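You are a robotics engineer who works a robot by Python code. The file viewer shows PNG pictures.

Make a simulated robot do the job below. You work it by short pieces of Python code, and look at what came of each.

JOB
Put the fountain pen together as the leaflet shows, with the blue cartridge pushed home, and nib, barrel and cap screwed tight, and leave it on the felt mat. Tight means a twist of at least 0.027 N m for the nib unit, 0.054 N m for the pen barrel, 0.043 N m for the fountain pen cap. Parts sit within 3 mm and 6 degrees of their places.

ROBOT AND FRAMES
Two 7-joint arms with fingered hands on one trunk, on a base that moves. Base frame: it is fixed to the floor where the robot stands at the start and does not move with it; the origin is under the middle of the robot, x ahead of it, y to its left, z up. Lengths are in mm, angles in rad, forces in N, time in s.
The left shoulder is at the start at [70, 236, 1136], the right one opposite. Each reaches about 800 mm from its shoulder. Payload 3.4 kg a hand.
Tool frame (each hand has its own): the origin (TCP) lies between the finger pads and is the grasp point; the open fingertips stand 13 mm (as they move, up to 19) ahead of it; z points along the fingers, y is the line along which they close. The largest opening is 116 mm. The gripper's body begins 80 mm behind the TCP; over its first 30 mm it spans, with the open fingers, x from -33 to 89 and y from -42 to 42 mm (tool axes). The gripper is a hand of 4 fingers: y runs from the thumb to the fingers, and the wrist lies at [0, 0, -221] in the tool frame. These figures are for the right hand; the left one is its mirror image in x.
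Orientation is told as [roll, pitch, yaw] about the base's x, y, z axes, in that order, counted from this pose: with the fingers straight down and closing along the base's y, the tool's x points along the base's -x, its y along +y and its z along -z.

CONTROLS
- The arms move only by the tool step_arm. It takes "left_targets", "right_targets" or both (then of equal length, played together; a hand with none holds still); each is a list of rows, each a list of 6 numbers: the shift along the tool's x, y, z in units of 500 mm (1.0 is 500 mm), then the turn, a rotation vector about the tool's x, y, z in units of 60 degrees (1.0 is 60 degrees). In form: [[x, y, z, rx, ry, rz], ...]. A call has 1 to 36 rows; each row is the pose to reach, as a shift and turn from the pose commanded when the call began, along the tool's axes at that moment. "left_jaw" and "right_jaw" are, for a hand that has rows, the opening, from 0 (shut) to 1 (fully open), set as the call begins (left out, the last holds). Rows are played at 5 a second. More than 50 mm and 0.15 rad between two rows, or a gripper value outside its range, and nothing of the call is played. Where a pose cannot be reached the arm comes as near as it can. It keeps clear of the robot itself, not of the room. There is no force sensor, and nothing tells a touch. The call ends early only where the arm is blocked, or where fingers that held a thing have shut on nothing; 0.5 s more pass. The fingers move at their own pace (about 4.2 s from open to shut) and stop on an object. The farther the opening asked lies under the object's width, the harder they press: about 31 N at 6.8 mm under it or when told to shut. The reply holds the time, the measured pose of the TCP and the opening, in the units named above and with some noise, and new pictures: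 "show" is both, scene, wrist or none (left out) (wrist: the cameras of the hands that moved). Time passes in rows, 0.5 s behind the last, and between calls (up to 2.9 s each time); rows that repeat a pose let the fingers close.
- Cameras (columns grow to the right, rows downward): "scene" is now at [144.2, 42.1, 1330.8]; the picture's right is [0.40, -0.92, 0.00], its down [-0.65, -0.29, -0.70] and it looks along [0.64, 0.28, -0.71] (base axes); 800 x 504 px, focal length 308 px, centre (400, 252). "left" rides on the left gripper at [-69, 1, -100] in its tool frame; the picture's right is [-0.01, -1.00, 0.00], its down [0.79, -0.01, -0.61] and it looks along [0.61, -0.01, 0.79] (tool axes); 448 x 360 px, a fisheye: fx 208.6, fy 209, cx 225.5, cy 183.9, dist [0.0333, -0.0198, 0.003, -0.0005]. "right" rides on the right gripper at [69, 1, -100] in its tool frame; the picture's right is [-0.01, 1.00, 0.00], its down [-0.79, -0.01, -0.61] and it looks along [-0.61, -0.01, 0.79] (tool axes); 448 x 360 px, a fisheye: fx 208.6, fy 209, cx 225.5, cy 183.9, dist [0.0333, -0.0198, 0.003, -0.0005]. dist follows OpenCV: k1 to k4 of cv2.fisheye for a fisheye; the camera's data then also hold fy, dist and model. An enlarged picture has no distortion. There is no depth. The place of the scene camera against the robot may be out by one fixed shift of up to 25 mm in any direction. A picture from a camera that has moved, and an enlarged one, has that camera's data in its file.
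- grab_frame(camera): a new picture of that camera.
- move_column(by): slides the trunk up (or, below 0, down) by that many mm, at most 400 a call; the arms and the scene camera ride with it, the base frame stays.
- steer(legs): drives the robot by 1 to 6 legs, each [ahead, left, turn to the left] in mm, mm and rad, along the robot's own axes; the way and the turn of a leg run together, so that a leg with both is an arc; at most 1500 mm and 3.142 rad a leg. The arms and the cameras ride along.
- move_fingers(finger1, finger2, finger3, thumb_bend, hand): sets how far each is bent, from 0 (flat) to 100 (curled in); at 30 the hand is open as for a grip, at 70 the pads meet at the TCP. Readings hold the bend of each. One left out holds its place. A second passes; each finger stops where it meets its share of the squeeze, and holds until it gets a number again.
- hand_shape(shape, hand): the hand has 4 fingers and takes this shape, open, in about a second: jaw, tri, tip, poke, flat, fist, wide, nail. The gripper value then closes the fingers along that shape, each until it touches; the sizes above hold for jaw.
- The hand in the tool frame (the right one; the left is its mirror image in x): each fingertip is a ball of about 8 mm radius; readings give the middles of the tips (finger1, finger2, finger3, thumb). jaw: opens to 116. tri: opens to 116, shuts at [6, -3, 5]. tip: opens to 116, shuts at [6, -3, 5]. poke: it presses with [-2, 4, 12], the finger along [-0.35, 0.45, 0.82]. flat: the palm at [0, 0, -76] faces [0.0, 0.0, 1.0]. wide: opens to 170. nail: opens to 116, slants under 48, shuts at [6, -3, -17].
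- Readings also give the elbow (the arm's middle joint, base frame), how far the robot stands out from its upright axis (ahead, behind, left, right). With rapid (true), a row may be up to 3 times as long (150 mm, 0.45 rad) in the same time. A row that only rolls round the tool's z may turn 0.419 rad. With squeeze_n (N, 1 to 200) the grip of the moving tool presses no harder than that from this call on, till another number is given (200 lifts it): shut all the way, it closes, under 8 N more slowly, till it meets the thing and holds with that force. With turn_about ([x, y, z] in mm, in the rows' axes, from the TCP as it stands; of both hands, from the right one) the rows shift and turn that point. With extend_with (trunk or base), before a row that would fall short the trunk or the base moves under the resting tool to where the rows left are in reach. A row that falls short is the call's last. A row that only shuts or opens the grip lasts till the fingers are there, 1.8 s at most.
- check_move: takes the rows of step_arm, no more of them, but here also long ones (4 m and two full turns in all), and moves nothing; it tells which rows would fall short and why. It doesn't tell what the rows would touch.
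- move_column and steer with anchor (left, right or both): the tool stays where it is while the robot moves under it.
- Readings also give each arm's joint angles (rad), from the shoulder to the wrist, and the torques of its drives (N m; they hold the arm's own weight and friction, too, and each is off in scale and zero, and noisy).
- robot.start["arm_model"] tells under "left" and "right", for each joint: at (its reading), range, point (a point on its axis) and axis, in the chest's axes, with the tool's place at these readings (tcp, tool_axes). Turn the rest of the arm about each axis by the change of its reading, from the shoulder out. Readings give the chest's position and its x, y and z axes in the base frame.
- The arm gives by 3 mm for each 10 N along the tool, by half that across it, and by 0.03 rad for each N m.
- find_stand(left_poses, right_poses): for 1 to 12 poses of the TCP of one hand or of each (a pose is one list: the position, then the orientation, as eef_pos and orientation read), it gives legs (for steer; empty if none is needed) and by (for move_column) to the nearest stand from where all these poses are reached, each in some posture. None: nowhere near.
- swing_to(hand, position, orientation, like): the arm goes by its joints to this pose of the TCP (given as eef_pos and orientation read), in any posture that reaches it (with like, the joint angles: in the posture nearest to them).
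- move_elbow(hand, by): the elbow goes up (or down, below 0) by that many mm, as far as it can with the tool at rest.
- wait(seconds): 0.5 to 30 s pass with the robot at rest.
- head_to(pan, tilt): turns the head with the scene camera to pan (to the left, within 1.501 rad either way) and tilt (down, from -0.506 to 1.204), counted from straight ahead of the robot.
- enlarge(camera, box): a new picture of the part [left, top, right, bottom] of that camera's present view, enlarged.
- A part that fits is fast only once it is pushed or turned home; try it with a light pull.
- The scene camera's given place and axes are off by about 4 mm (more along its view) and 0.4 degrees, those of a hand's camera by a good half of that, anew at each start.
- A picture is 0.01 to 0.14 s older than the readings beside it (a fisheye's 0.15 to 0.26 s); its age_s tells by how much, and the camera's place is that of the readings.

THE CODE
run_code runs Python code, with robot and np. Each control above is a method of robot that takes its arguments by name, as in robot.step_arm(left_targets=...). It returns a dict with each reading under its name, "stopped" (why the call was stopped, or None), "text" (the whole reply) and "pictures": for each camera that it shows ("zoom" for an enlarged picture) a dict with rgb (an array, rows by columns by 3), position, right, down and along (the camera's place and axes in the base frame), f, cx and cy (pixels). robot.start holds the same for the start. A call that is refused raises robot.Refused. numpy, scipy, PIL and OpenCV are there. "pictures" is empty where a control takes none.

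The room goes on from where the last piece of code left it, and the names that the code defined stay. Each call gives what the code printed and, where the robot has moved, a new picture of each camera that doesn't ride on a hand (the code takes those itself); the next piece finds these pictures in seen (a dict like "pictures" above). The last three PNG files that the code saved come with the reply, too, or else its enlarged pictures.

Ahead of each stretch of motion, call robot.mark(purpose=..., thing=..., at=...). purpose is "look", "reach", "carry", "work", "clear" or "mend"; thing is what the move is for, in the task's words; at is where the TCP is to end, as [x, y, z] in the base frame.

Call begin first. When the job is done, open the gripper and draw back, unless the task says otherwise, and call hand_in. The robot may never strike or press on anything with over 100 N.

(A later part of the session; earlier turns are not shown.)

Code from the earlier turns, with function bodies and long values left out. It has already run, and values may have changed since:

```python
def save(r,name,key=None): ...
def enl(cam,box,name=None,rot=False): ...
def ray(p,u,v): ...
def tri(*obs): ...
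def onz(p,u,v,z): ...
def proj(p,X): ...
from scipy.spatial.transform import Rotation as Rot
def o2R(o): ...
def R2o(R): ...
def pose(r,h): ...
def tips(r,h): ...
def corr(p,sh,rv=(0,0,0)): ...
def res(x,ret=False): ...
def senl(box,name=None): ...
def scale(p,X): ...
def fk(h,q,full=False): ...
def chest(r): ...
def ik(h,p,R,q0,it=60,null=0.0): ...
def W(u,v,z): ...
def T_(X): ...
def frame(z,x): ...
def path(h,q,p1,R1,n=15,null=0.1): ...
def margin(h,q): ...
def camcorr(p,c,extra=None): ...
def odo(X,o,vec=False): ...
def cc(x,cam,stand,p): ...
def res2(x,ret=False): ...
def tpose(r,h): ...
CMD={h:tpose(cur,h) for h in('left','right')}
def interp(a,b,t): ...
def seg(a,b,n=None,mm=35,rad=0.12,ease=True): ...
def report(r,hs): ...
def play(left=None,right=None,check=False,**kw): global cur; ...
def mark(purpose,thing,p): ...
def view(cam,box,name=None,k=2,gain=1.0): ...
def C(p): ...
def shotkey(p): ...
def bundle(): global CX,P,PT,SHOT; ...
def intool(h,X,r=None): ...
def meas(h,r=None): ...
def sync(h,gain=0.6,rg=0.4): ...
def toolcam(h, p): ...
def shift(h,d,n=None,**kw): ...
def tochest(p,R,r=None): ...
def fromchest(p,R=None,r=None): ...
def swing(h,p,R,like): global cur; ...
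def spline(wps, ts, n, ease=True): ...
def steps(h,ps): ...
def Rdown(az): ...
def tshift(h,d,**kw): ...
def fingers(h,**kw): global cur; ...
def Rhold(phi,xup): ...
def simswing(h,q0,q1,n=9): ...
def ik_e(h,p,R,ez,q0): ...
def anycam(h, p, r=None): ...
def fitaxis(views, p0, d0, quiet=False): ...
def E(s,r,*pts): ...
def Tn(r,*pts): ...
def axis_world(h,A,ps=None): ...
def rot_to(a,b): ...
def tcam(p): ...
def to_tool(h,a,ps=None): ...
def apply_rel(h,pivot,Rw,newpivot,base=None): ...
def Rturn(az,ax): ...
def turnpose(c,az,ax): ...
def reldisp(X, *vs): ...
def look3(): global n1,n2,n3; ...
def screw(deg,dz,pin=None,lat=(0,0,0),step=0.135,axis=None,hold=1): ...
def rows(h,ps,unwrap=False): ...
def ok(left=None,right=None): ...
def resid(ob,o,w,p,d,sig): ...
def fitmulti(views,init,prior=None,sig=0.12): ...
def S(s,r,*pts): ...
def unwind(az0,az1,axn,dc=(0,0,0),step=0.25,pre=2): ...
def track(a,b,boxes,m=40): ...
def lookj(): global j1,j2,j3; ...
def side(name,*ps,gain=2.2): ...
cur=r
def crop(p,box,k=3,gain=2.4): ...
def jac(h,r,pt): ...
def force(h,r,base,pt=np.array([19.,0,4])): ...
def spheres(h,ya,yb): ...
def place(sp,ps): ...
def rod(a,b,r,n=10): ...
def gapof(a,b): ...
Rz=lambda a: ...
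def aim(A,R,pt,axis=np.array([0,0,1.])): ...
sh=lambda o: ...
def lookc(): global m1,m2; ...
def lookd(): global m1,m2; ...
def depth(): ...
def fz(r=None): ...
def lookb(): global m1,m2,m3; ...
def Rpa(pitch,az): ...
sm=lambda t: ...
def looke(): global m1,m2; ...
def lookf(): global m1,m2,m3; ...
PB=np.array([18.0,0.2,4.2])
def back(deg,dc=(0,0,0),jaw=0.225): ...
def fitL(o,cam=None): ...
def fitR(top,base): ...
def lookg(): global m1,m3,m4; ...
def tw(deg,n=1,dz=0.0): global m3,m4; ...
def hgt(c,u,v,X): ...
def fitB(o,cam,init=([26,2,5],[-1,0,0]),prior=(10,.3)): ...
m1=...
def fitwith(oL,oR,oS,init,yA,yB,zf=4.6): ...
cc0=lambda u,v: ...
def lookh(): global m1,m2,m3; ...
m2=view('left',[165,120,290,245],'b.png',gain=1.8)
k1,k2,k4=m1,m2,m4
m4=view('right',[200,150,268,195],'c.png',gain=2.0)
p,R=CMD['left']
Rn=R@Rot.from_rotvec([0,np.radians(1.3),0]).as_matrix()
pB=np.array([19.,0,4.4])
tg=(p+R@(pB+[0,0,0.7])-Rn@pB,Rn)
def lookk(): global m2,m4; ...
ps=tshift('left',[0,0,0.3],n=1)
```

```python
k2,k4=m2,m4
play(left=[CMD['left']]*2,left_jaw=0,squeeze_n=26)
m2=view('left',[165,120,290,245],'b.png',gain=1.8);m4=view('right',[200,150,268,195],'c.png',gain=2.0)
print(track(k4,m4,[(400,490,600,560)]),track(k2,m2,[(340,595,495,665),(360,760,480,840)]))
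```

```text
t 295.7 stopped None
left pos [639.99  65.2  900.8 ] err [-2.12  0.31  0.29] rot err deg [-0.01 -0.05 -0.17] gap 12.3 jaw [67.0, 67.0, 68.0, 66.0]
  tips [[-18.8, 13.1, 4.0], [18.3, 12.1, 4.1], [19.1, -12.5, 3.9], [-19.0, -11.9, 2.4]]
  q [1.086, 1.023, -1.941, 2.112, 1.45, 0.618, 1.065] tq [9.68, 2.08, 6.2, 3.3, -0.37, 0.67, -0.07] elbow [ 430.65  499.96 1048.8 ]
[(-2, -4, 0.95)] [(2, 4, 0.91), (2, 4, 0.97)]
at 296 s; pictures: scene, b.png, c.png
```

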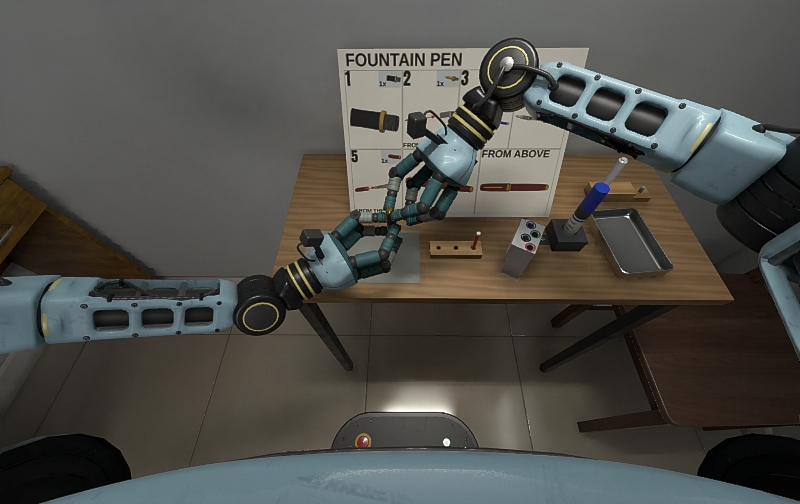

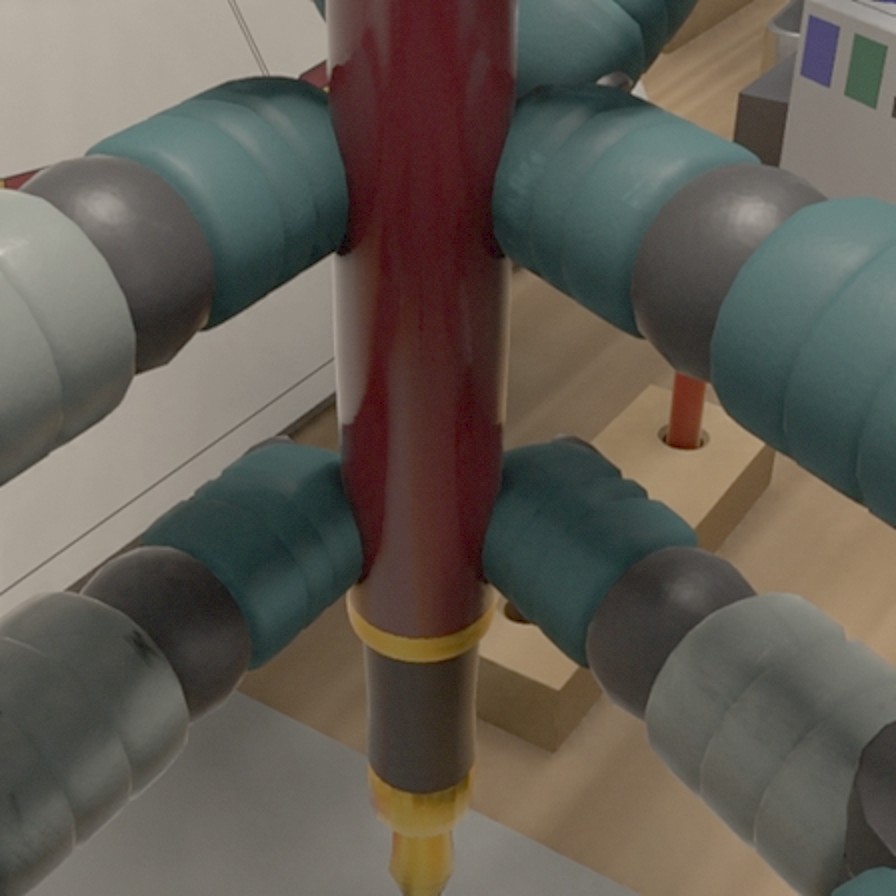

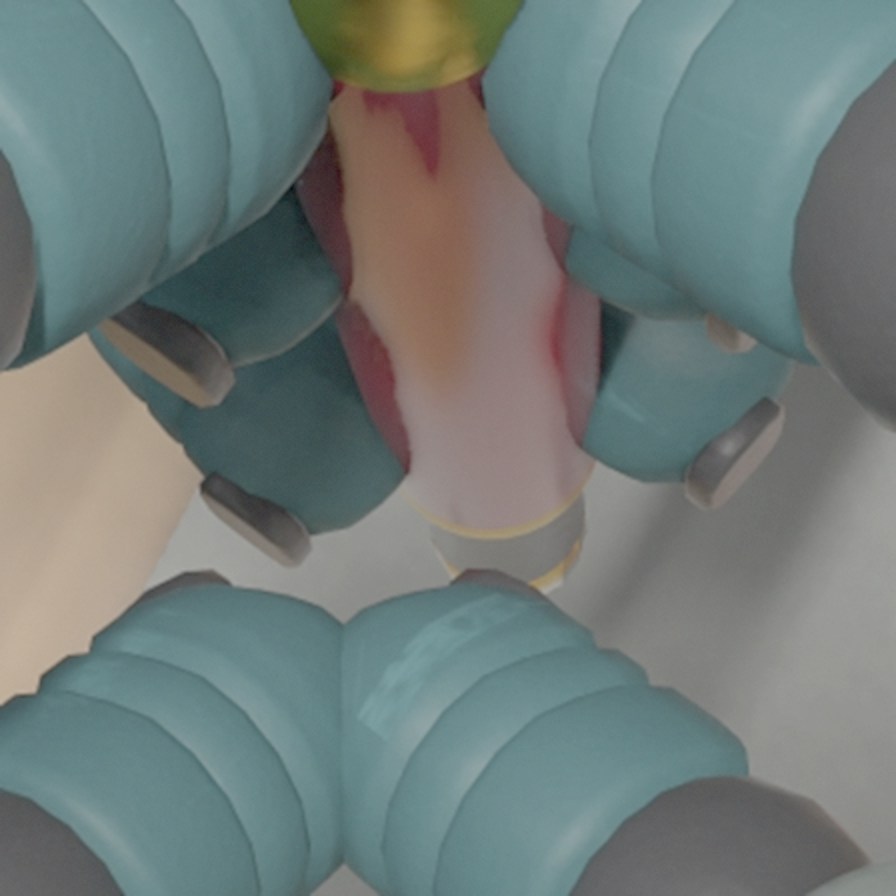

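```python
APl=(np.array([26.2,0.4,4.0]),np.array([-1.,0,0]))
l0=CMD['left'];RLu=Rhold(57,1);BASE=np.array([642.,62,921.]);pLu=BASE-RLu@APl[0]
dvl=Rot.from_matrix(RLu@(l0[1]@Rz(np.pi)).T).as_rotvec()
tt=[sm(i/16) for i in range(1,17)]
Lp=[l0]*7+[(l0[0]+t*(pLu-l0[0]),Rot.from_rotvec(t*dvl).as_matrix()@l0[1]@Rz(np.pi*t)) for t in tt]
a0=CMD['right'];c0=a0[0]+a0[1]@PB;RT=Rdown(72);OFFR=np.array([0.3,3.2,0.8])
cN=BASE+[0,0,29]+OFFR
wp=[(c0,a0[1]),(c0+[10,-15,24],a0[1]),(cN+[14,-28,55],interp(a0,(a0[0],RT),.45)[1]),(cN+[5,-10,58],RT),(cN+[0,0,44],RT)]
Rp=[a0]*3+[(c-R@PB,R) for c,R in spline(wp,[0,.14,.42,.8,1],21)];Rp+=Rp[-1:];Lp+=Lp[-1:]*(len(Rp)-len(Lp))
SLp=np.vstack([spheres('left',12.5,12.5),rod([-48,0,4],[26,0,4],7,12),rod([30,0,4],[57,0,4],6,6),rod([60,0,4],[78,0,4],4,6)]);SR=spheres('right',20,20)
gp=[round(gapof(place(SLp,a),place(SR,b))) for a,b in zip(Lp,Rp)];print(gp,steps('left',Lp),steps('right',Rp),min((place(SLp,a)[:,2]-SLp[:,3]).min() for a in Lp))
if min(gp[5:])>=8 and ok(left=Lp,right=Rp):
    mark('reach','nib unit',cN-RT@PB)
    play(left=Lp,right=Rp,right_jaw=0.2,rapid=True)
    m1=view('right',[185,65,270,150],'a.png',gain=1.7)
    m2=view('left',[165,120,290,245],'b.png',gain=2.0)
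    m3=view('scene',[355,170,425,255],'c.png',gain=1.5)
    print(track(k2,m2,[(340,595,495,665),(360,760,480,840)]))
```

```text
[3, 3, 3, 6, 12, 18, 24, 31, 38, 46, 55, 63, 66, 65, 65, 63, 58, 57, 51, 38, 28, 22, 19, 15, 15] (np.float64(0.5), 0.244) (np.float64(11.5), 0.11) 800.8
t 301.8 stopped None
left pos [637.13  67.07 893.9 ] err [-3.02  1.5  -0.9 ] rot err deg [0.06 0.08 0.09] gap 12.2 jaw [67.0, 67.0, 68.0, 66.0]
  tips [[-18.8, 13.1, 4.0], [18.3, 12.1, 4.1], [19.1, -12.5, 3.9], [-19.0, -11.9, 2.4]]
  q [0.965, 1.063, -1.799, 2.136, 1.456, 0.504, -2.108] tq [9.65, 2.19, 6.29, 3.46, -0.29, 0.68, -0.02] elbow [ 413.57  503.29 1040.9 ]
right pos [635.71  47.09 998.3 ] err [-0.84 -1.05 -0.7 ] rot err deg [ 0.09 -0.27  0.19] gap 24.4 tip [62.0, 62.0, 62.0, 62.0]
  tips [[19.4, 19.8, 4.1], [-19.4, 18.0, 4.0], [-19.1, -19.3, 3.9], [17.7, -20.3, 3.7]]
  q [1.904, 0.298, -1.658, 1.693, -1.26, 1.541, -1.452] tq [10.96, 2.67, 6.42, -2.39, -0.09, -0.08, 0.05] elbow [ 547.12 -246.82 1221.4 ]
[(-4, 3, 0.43), (-2, 2, 0.73)]
at 302 s; pictures: scene, a.png, b.png, c.png
```

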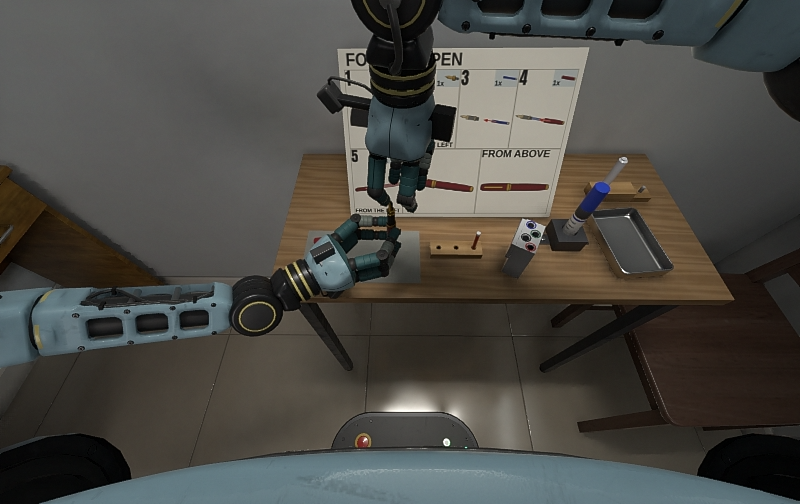

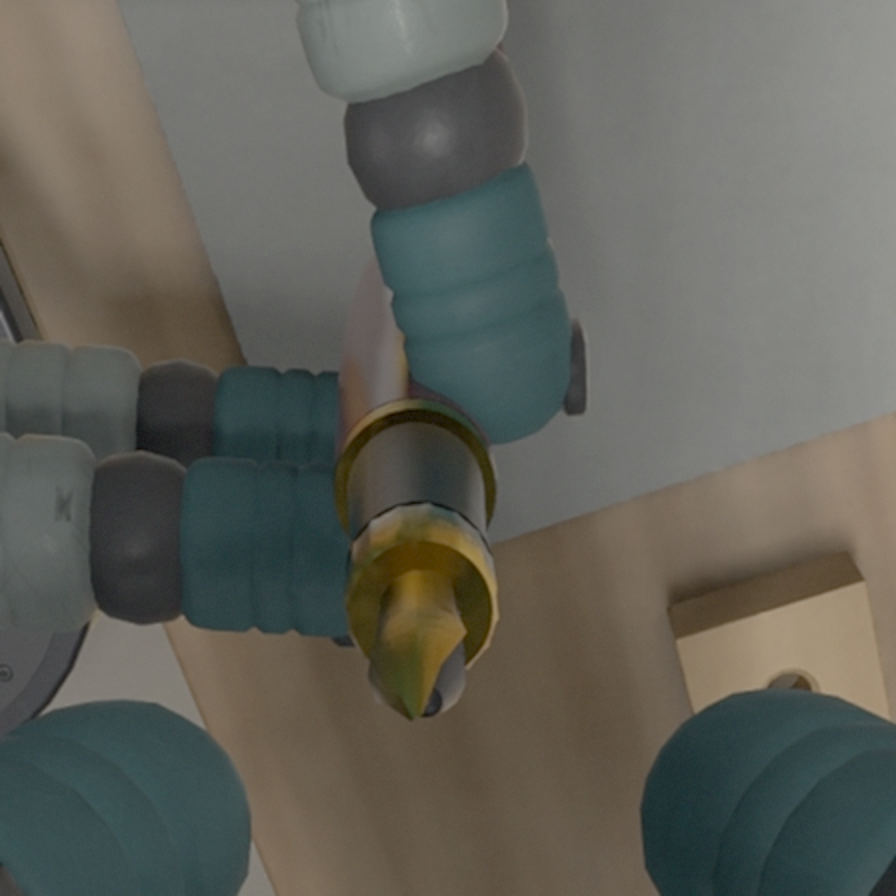

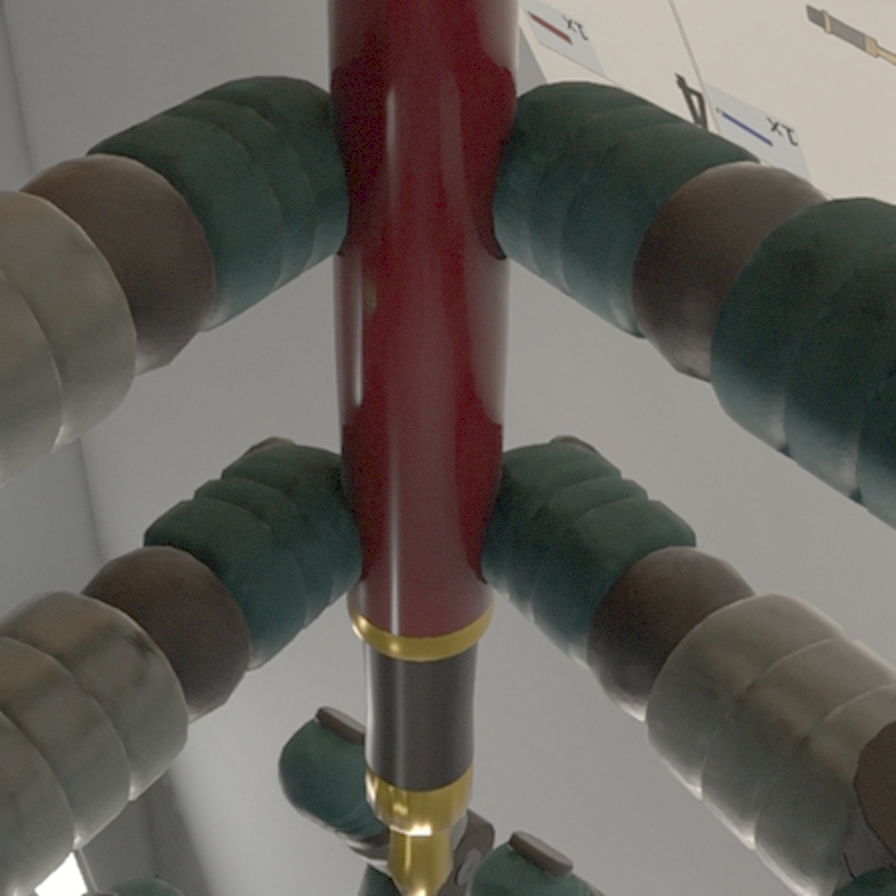

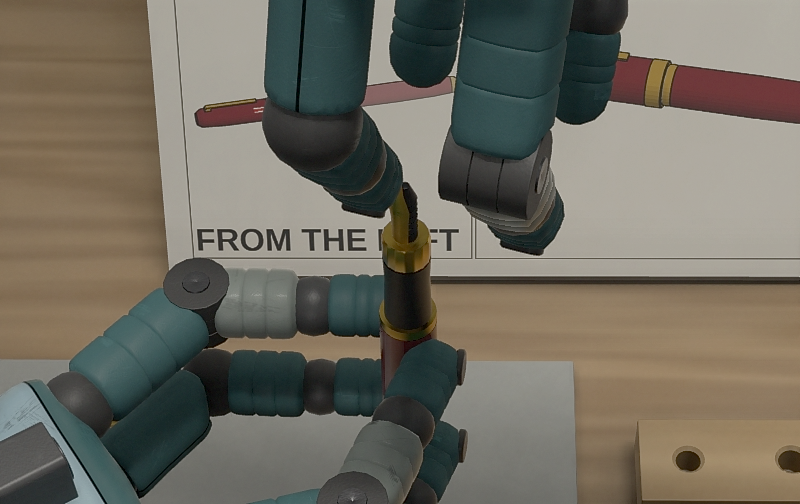

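```python
ct=toolcam('right',m1);t_=onz(ct,423,599,44);print(t_,onz(ct,416,489,74),6/scale(ct,t_))
baseL=np.array(cur['left_joint torques']);refL=m2
d=t_+[0,0,3]-[18.7,0.5,4.0]
ps=tshift('right',d,n=5)
play(right=ps+ps[-1:],right_jaw=0.165)
def lookn():
    global m1,m2,m3
    m1=view('right',[190,95,266,170],'a.png',gain=1.8)
    m2=view('left',[185,175,270,260],'b.png',gain=2.2)
    m3=view('scene',[365,190,415,245],'c.png',gain=1.6)
lookn()
ct=toolcam('right',m1);print('ideal collar top',proj(ct,[18.7,0.5,1]),'bottom',proj(ct,[18.7,0.5,9]),6/scale(ct,[18.7,0.5,1]),'ring',proj(ct,[18.7,.5,31]))
```

```text
[18.77 -1.04 44.  ] [18.35 -1.71 74.  ] 77.21201735554384
t 303.2 stopped None
right pos [632.25  46.75 956.5 ] err [-2.86 -1.94  0.5 ] rot err deg [ 0.09 -0.27  0.19] gap 20.0 tip [64.0, 64.0, 64.0, 63.0]
  tips [[19.4, 17.6, 4.0], [-19.8, 16.9, 4.3], [-19.8, -16.7, 4.0], [18.4, -17.5, 4.4]]
  q [1.854, 0.3, -1.73, 1.735, -1.321, 1.452, -1.429] tq [11.3, 2.21, 6.71, -2.0, -0.14, -0.07, 0.01] elbow [ 550.69 -246.91 1207.6 ]
ideal collar top [438.16 616.91] bottom [436.7  545.65] 124.39877422485704 ring [433.4  384.48]
at 303 s; pictures: scene, a.png, b.png, c.png
```

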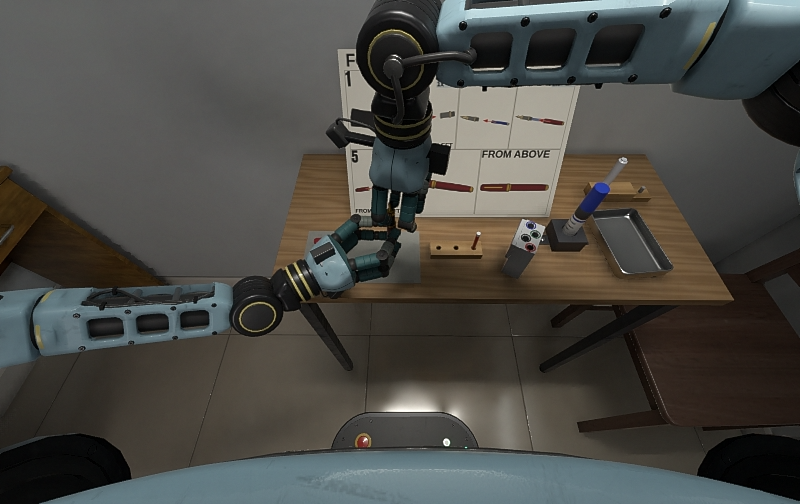

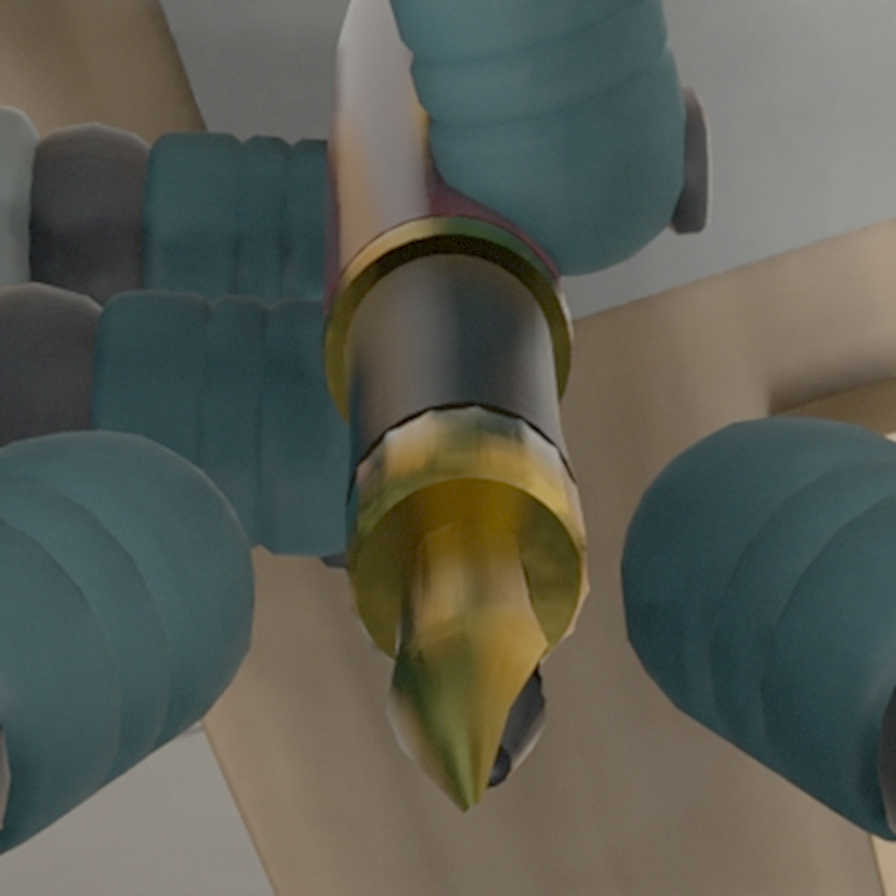

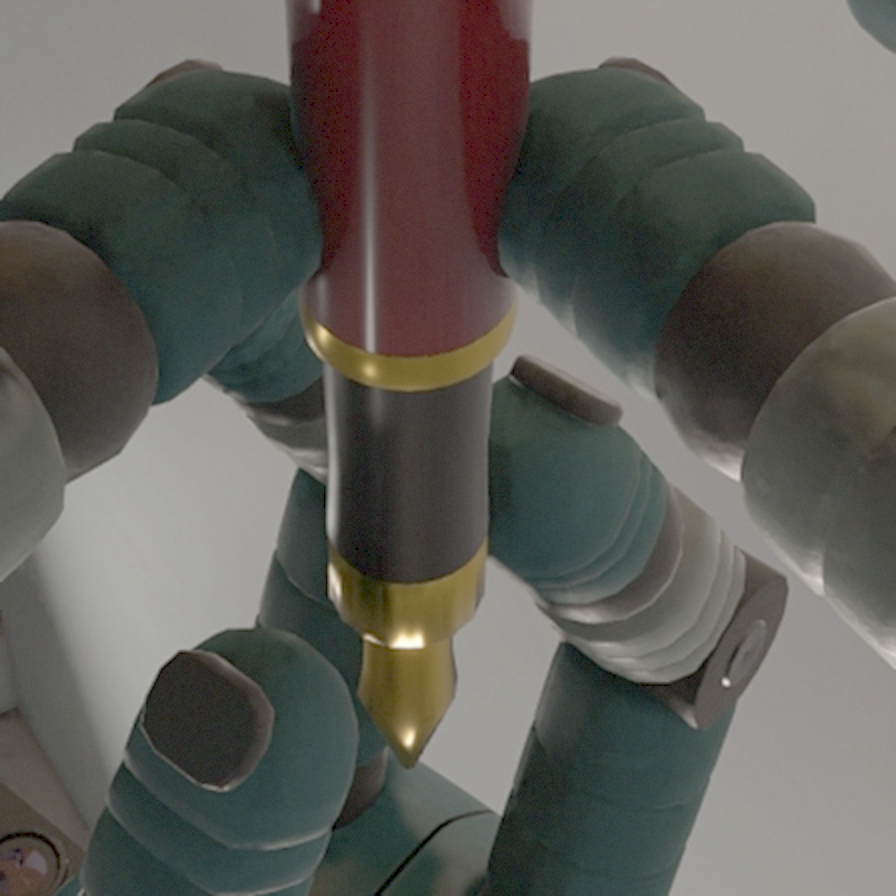

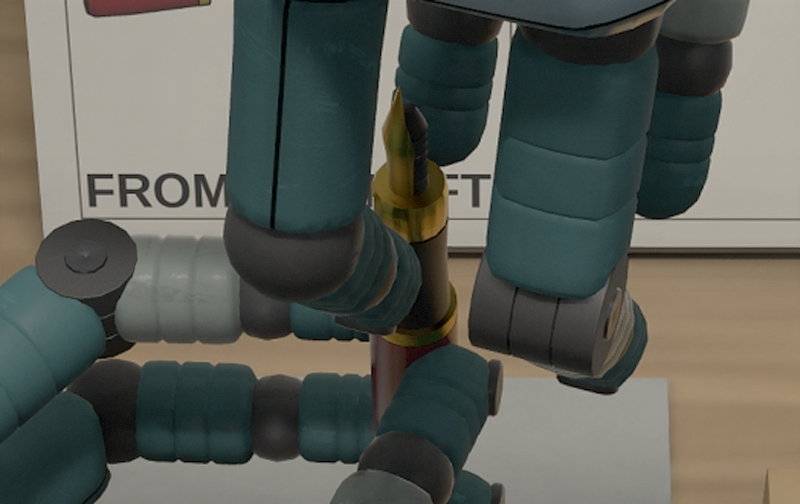

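```python
def fitR2(oR,oL,init,yA,extra=(),zf=4.3,pri=(3,.012),camR=None,camL=None):
    pr,Rr=tpose(cur,'right');ini={'pen':init};P_={'pen':pri}
    for n,t in(('f1',(19,yA[0],zf)),('th',(18.5,yA[1],zf))): ini[n]=(pr+Rr@np.array(t),[0,0,1]);P_[n]=(.4,.01)
    c=toolcam('right',camR or m1);c['position']=pr+Rr@c['position']
    for k in('right','down','along'): c[k]=Rr@c[k]
    import io,contextlib
    b=io.StringIO()
    with contextlib.redirect_stdout(b): F=fitmulti([(c,0.4,oR),(tcam(camL or m2),3,oL)]+list(extra),ini,prior=P_,sig=.16)
    print(b.getvalue().splitlines()[0]);A=to_tool('right',F['pen']);mid=Rr.T@((F['f1'][0]+F['th'][0])/2-pr)
    s=(mid-A[0])@A[1];print('pinch s',round(s,1),'offset',A[0]+s*A[1]-mid,'mid',mid,'dir',A[1])
    return A,s,A[0]+s*A[1]-mid
oR={'pen':[('c',-33,468,583)]+E(-33,6.1,(468,477),(348,585),(588,575))+E(-25,6.1,(462,406))+E(-3,7.5,(447,235),(324,350),(573,340)),'f1':cc0(775,573),'th':cc0(100,582)}
oL={'pen':E(0,7.5,(408,357))+E(-3,7.5,(408,391))+E(-25,6,(406,584))+E(-33,6.1,(406,649))+Tn(5.9,(327,500),(488,500)),'th':cc0(252,735),'f1':cc0(558,472)}
A_,s_,off=fitR2(oR,oL,(BASE+OFFR+[-2,0,0],[0,0,-1]),(17.5,-17.5))
```

```text
cost 25.9 n 49 shifts [-0.42 -0.03  0.33 -1.58  0.57 -0.02] worst [26 27 11] [6.77 5.24 3.86]
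pinch s -32.7 offset [-0.75  1.24  0.03] mid [18.9   0.35  4.57] dir [ 0.01 -0.02  1.  ]
at 303 s; pictures: none, as the robot has not moved
```

```python
ps=tshift('right',[-0.5,0.7,3.2],n=1)
play(right=ps*2)
lookn()
ct=toolcam('right',m1);print('ideal collar top',proj(ct,[18.7,0.5,1]))
```

```text
t 303.8 stopped None
right pos [634.95  46.45 953.9 ] err [-0.67 -1.55  1.1 ] rot err deg [ 0.11 -0.22  0.19] gap 20.0 tip [64.0, 64.0, 64.0, 63.0]
  tips [[19.4, 17.6, 4.0], [-19.4, 18.0, 4.1], [-19.1, -18.0, 3.9], [18.4, -17.5, 4.4]]
  q [1.847, 0.3, -1.735, 1.733, -1.328, 1.447, -1.431] tq [10.89, 1.38, 6.23, -2.45, -0.17, -0.1, 0.03] elbow [ 553.3 -247.6 1206.3]
ideal collar top [444.83 614.92]
at 304 s; pictures: scene, a.png, b.png, c.png
```

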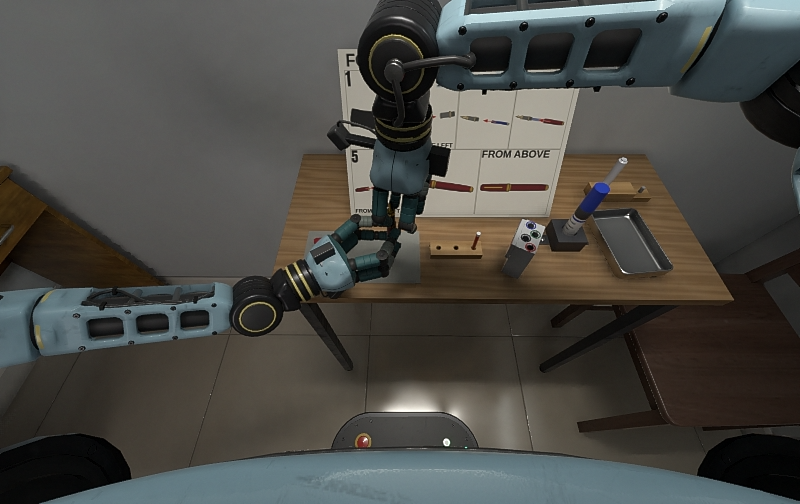

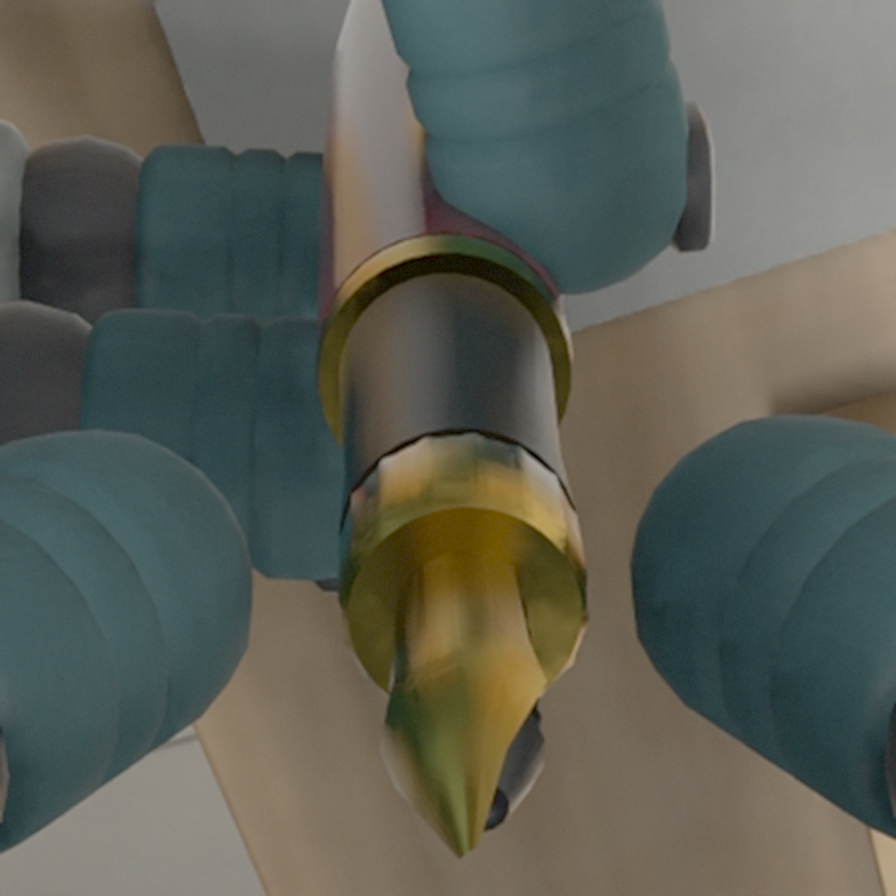

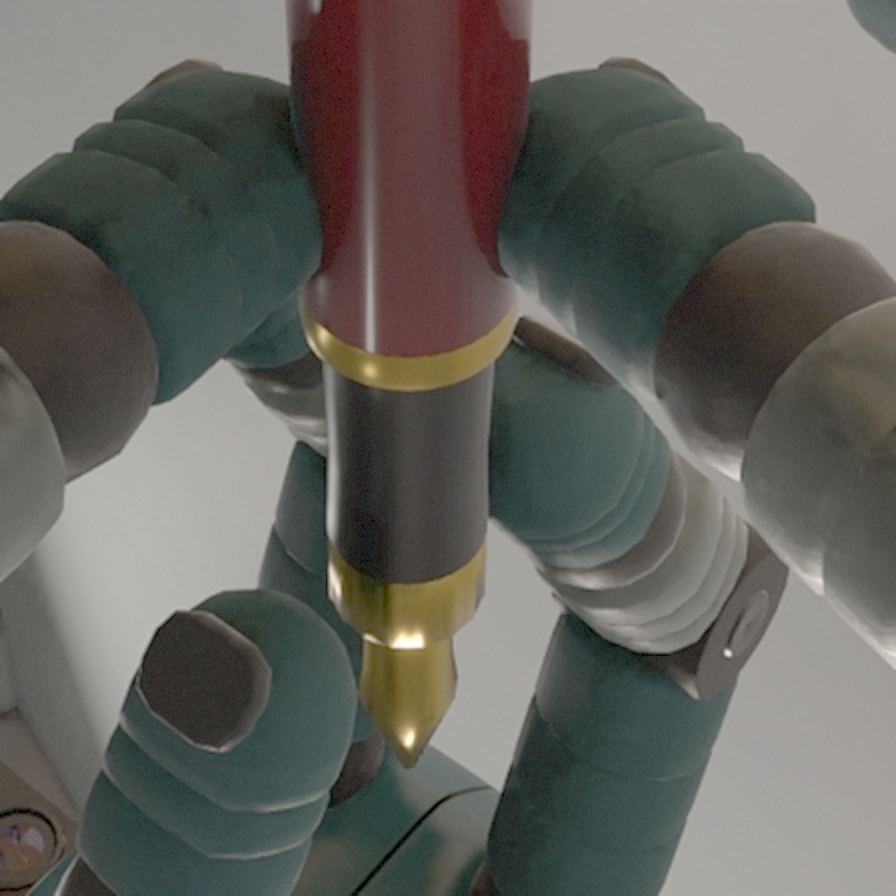

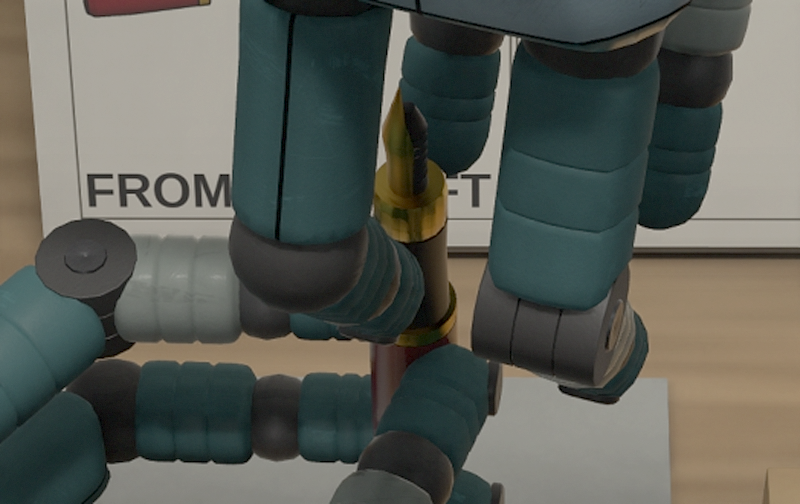

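```python
n1_,n2_=m1,m2
play(right=[CMD['right']]*6,right_jaw=0,squeeze_n=24)
lookn();print(track(n1_,m1,[(380,640,550,860),(330,230,570,330)]),track(n2_,m2,[(295,300,520,400),(350,640,465,775)]),cur['left_fingertips'],fz()[0])
```

```text
t 306.1 stopped None
right pos [634.95  46.45 953.9 ] err [-0.67 -1.55  1.1 ] rot err deg [ 0.18 -0.18  0.13] gap 6.0 tip [68.0, 72.0, 72.0, 67.0]
  tips [[18.8, 11.0, 3.9], [-18.1, 4.8, 2.7], [-18.5, -5.3, 2.7], [18.0, -9.9, 3.4]]
  q [1.847, 0.3, -1.737, 1.735, -1.328, 1.447, -1.429] tq [11.75, 1.75, 6.68, -2.32, -0.06, 0.05, 0.01] elbow [ 553.3 -247.6 1206.3]
[(-17, 36, 0.87), (-15, 18, 0.94)] [(0, 0, 0.8), (1, 5, 0.35)] [[-18.8, 13.1, 4.0], [18.3, 12.1, 4.1], [19.1, -12.5, 3.9], [-19.0, -11.9, 2.4]] -0.5
at 306 s; pictures: scene, a.png, b.png, c.png
```

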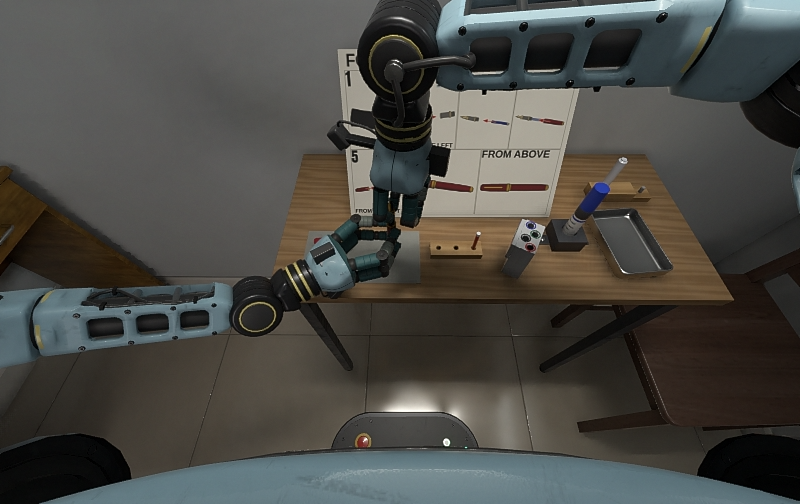

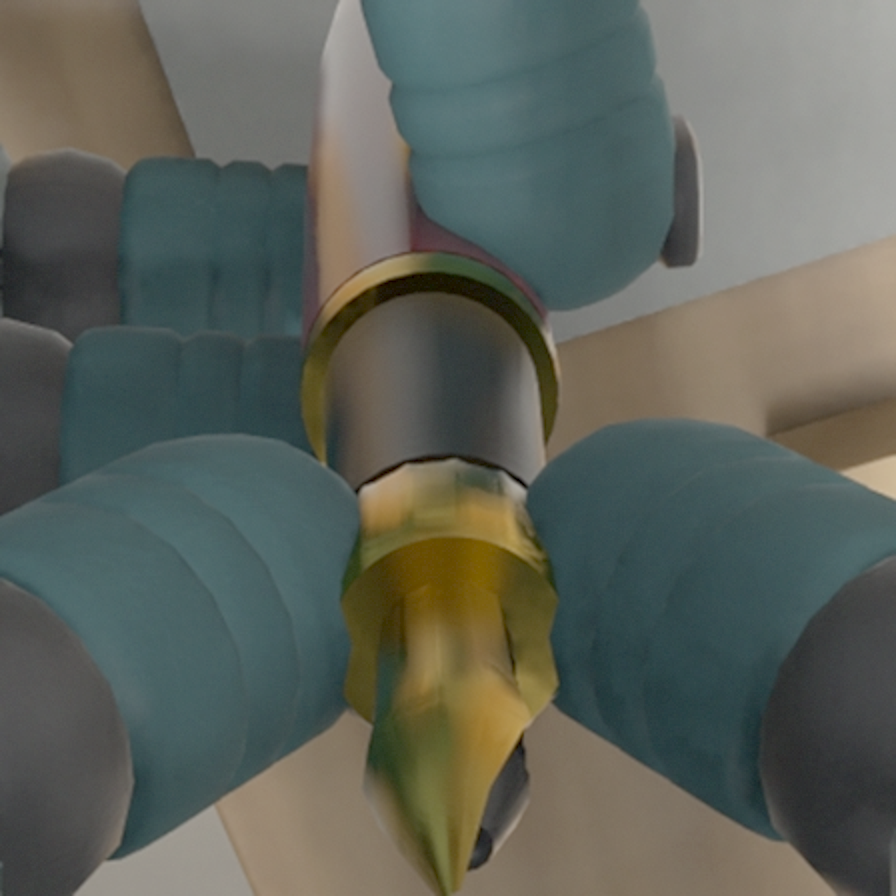

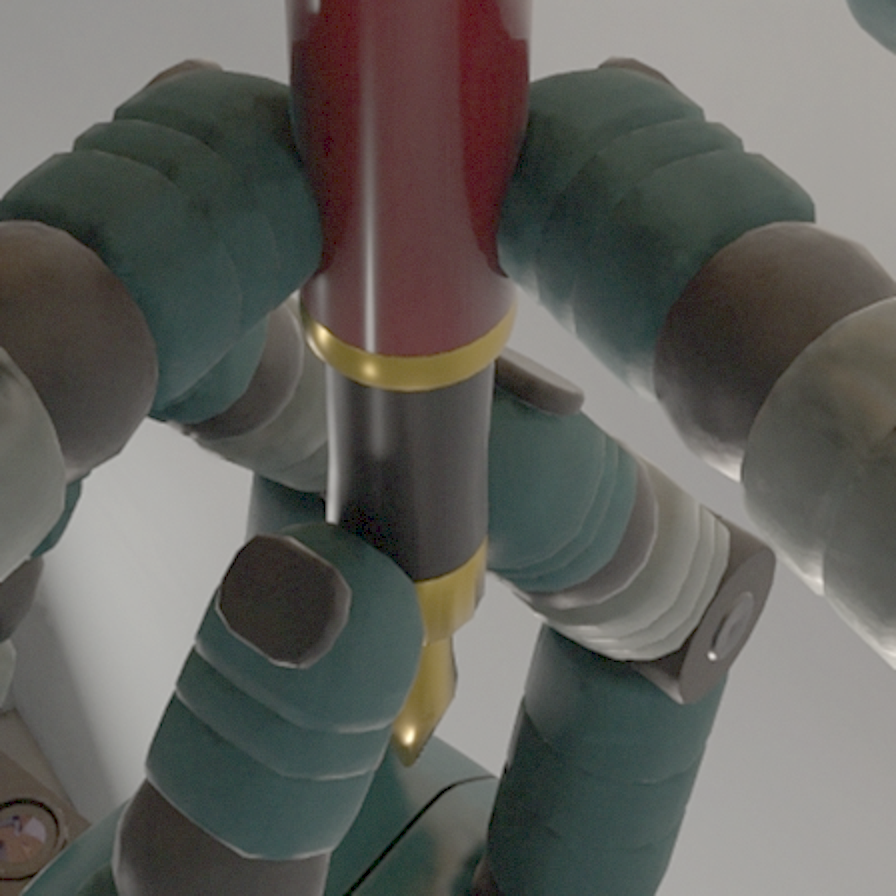

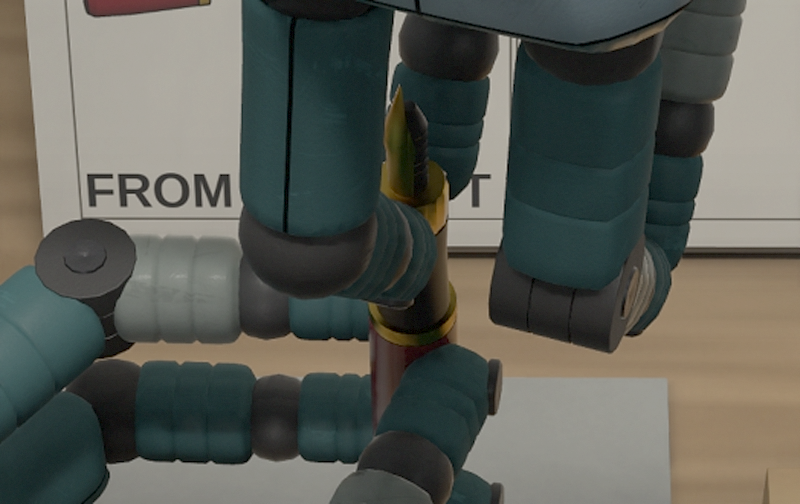

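```python
n1_,n2_,n3_=m1,m2,m3
refL=view('left',[165,120,290,245])
ps=screw(56,0.1,pin=np.array([17.6,0.2,4.2]),step=0.25)
mark('work','nib unit',ps[-1][0])
play(right=ps,rapid=True)
lookn();print(cur['left_fingertips'],fz()[0],np.array(cur['left_joint torques'])-baseL)
```

```text
t 307.7 stopped None
right pos [625.13  59.32 953.5 ] err [ 0.86 -0.69  0.8 ] rot err deg [-0.05 -0.25 -0.19] gap 1.5 tip [72.0, 71.0, 71.0, 75.0]
  tips [[19.2, 4.5, 3.0], [-18.9, 5.5, 4.2], [-18.6, -6.4, 4.0], [17.8, -5.7, 3.3]]
  q [1.915, 0.25, -1.794, 1.735, -1.265, 1.389, -0.424] tq [10.29, 1.87, 5.93, -0.53, 1.04, 0.7, 0.11] elbow [ 549.22 -235.71 1224.6 ]
[[-19.1, 12.1, 3.6], [19.2, 15.9, 3.8], [19.2, -9.1, 3.0], [-18.2, -11.7, 3.5]] 2.0 [ 1.16  1.14  2.03 -1.64  0.56  0.68  0.34]
at 308 s; pictures: scene, a.png, b.png, c.png
```

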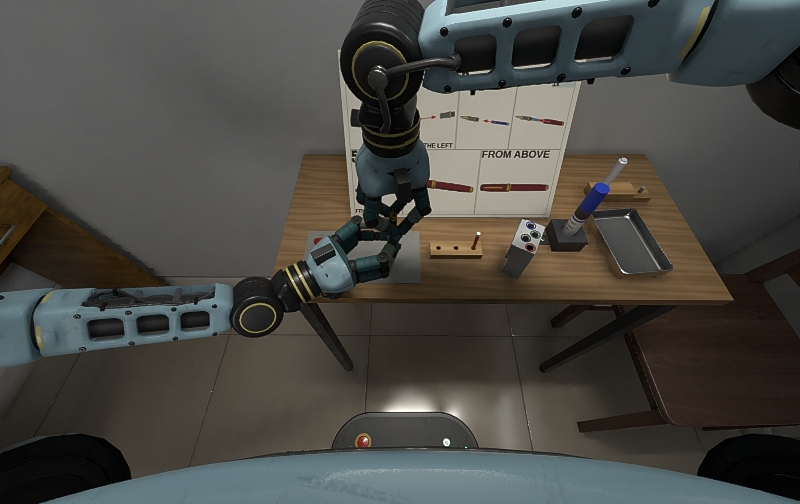

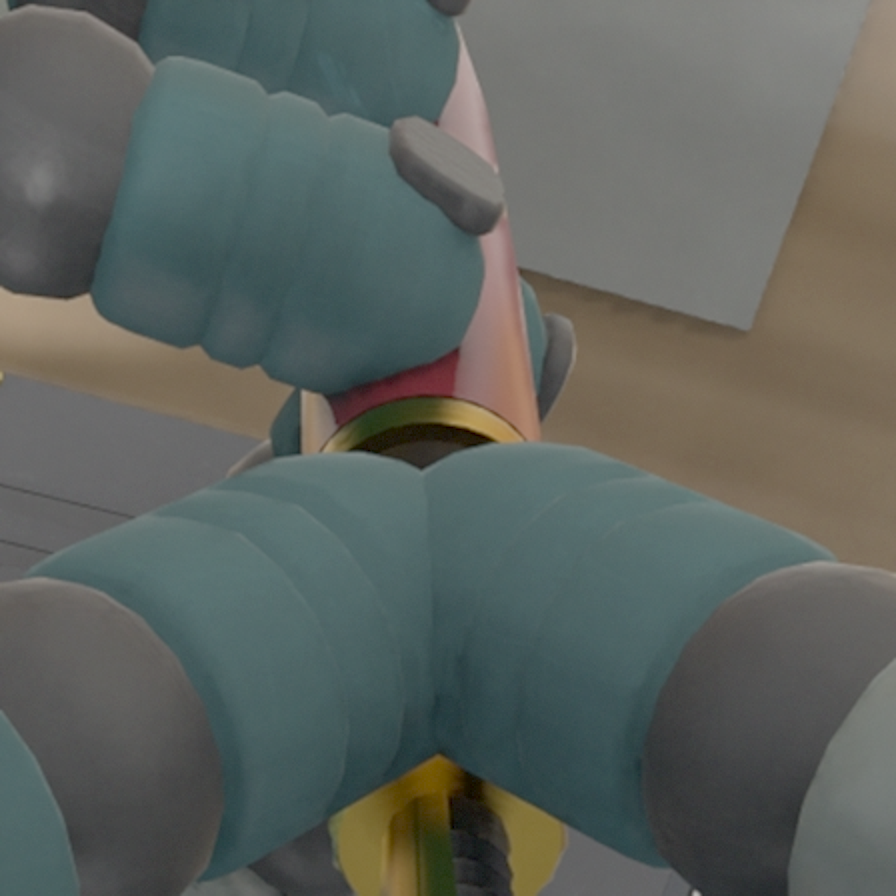

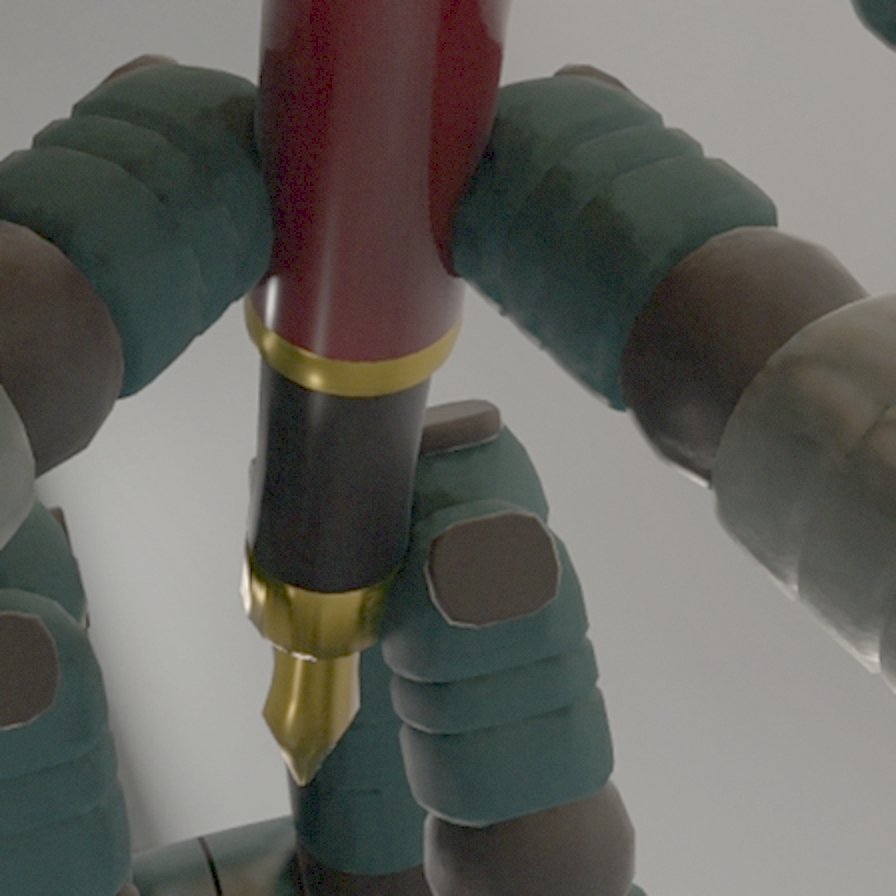

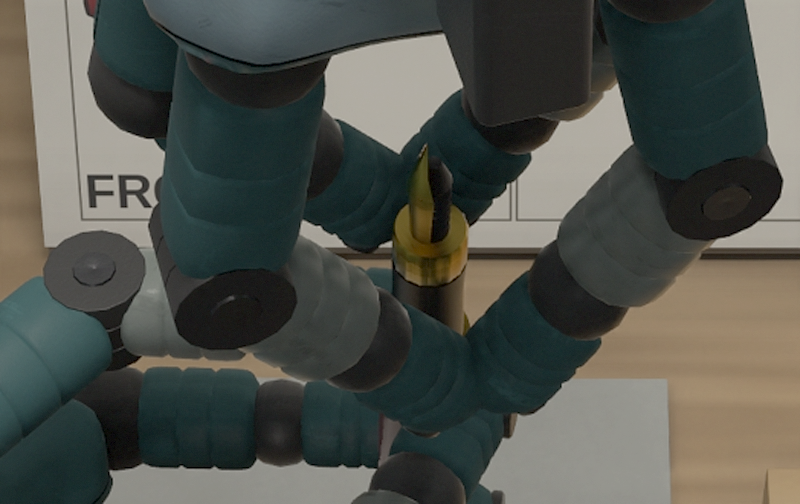

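```python
play(right=[CMD['right']]*3,right_jaw=0.19)
lookn();print(cur['left_fingertips'],fz()[0],np.array(cur['left_joint torques'])-baseL)
m3=view('left',[165,120,290,245],'c.png',gain=2.0)
```

```text
t 309.0 stopped None
right pos [623.12  57.21 953.6 ] err [-1.15 -2.8   0.9 ] rot err deg [-0.09 -0.09  0.15] gap 22.4 tip [62.0, 62.0, 63.0, 62.0]
  tips [[19.3, 19.4, 5.4], [-19.0, 18.7, 4.2], [-19.4, -18.5, 4.6], [18.3, -18.7, 3.6]]
  q [1.915, 0.251, -1.796, 1.74, -1.265, 1.389, -0.428] tq [11.01, 2.3, 6.55, -2.61, -0.14, -0.01, 0.02] elbow [ 548.88 -235.84 1223.1 ]
[[-19.1, 12.1, 3.6], [19.1, 14.0, 3.7], [19.5, -9.4, 4.1], [-18.2, -11.7, 3.5]] -0.1 [-0.4   0.41  0.07  0.04  0.   -0.01 -0.05]
at 309 s; pictures: scene, a.png, b.png, c.png
```

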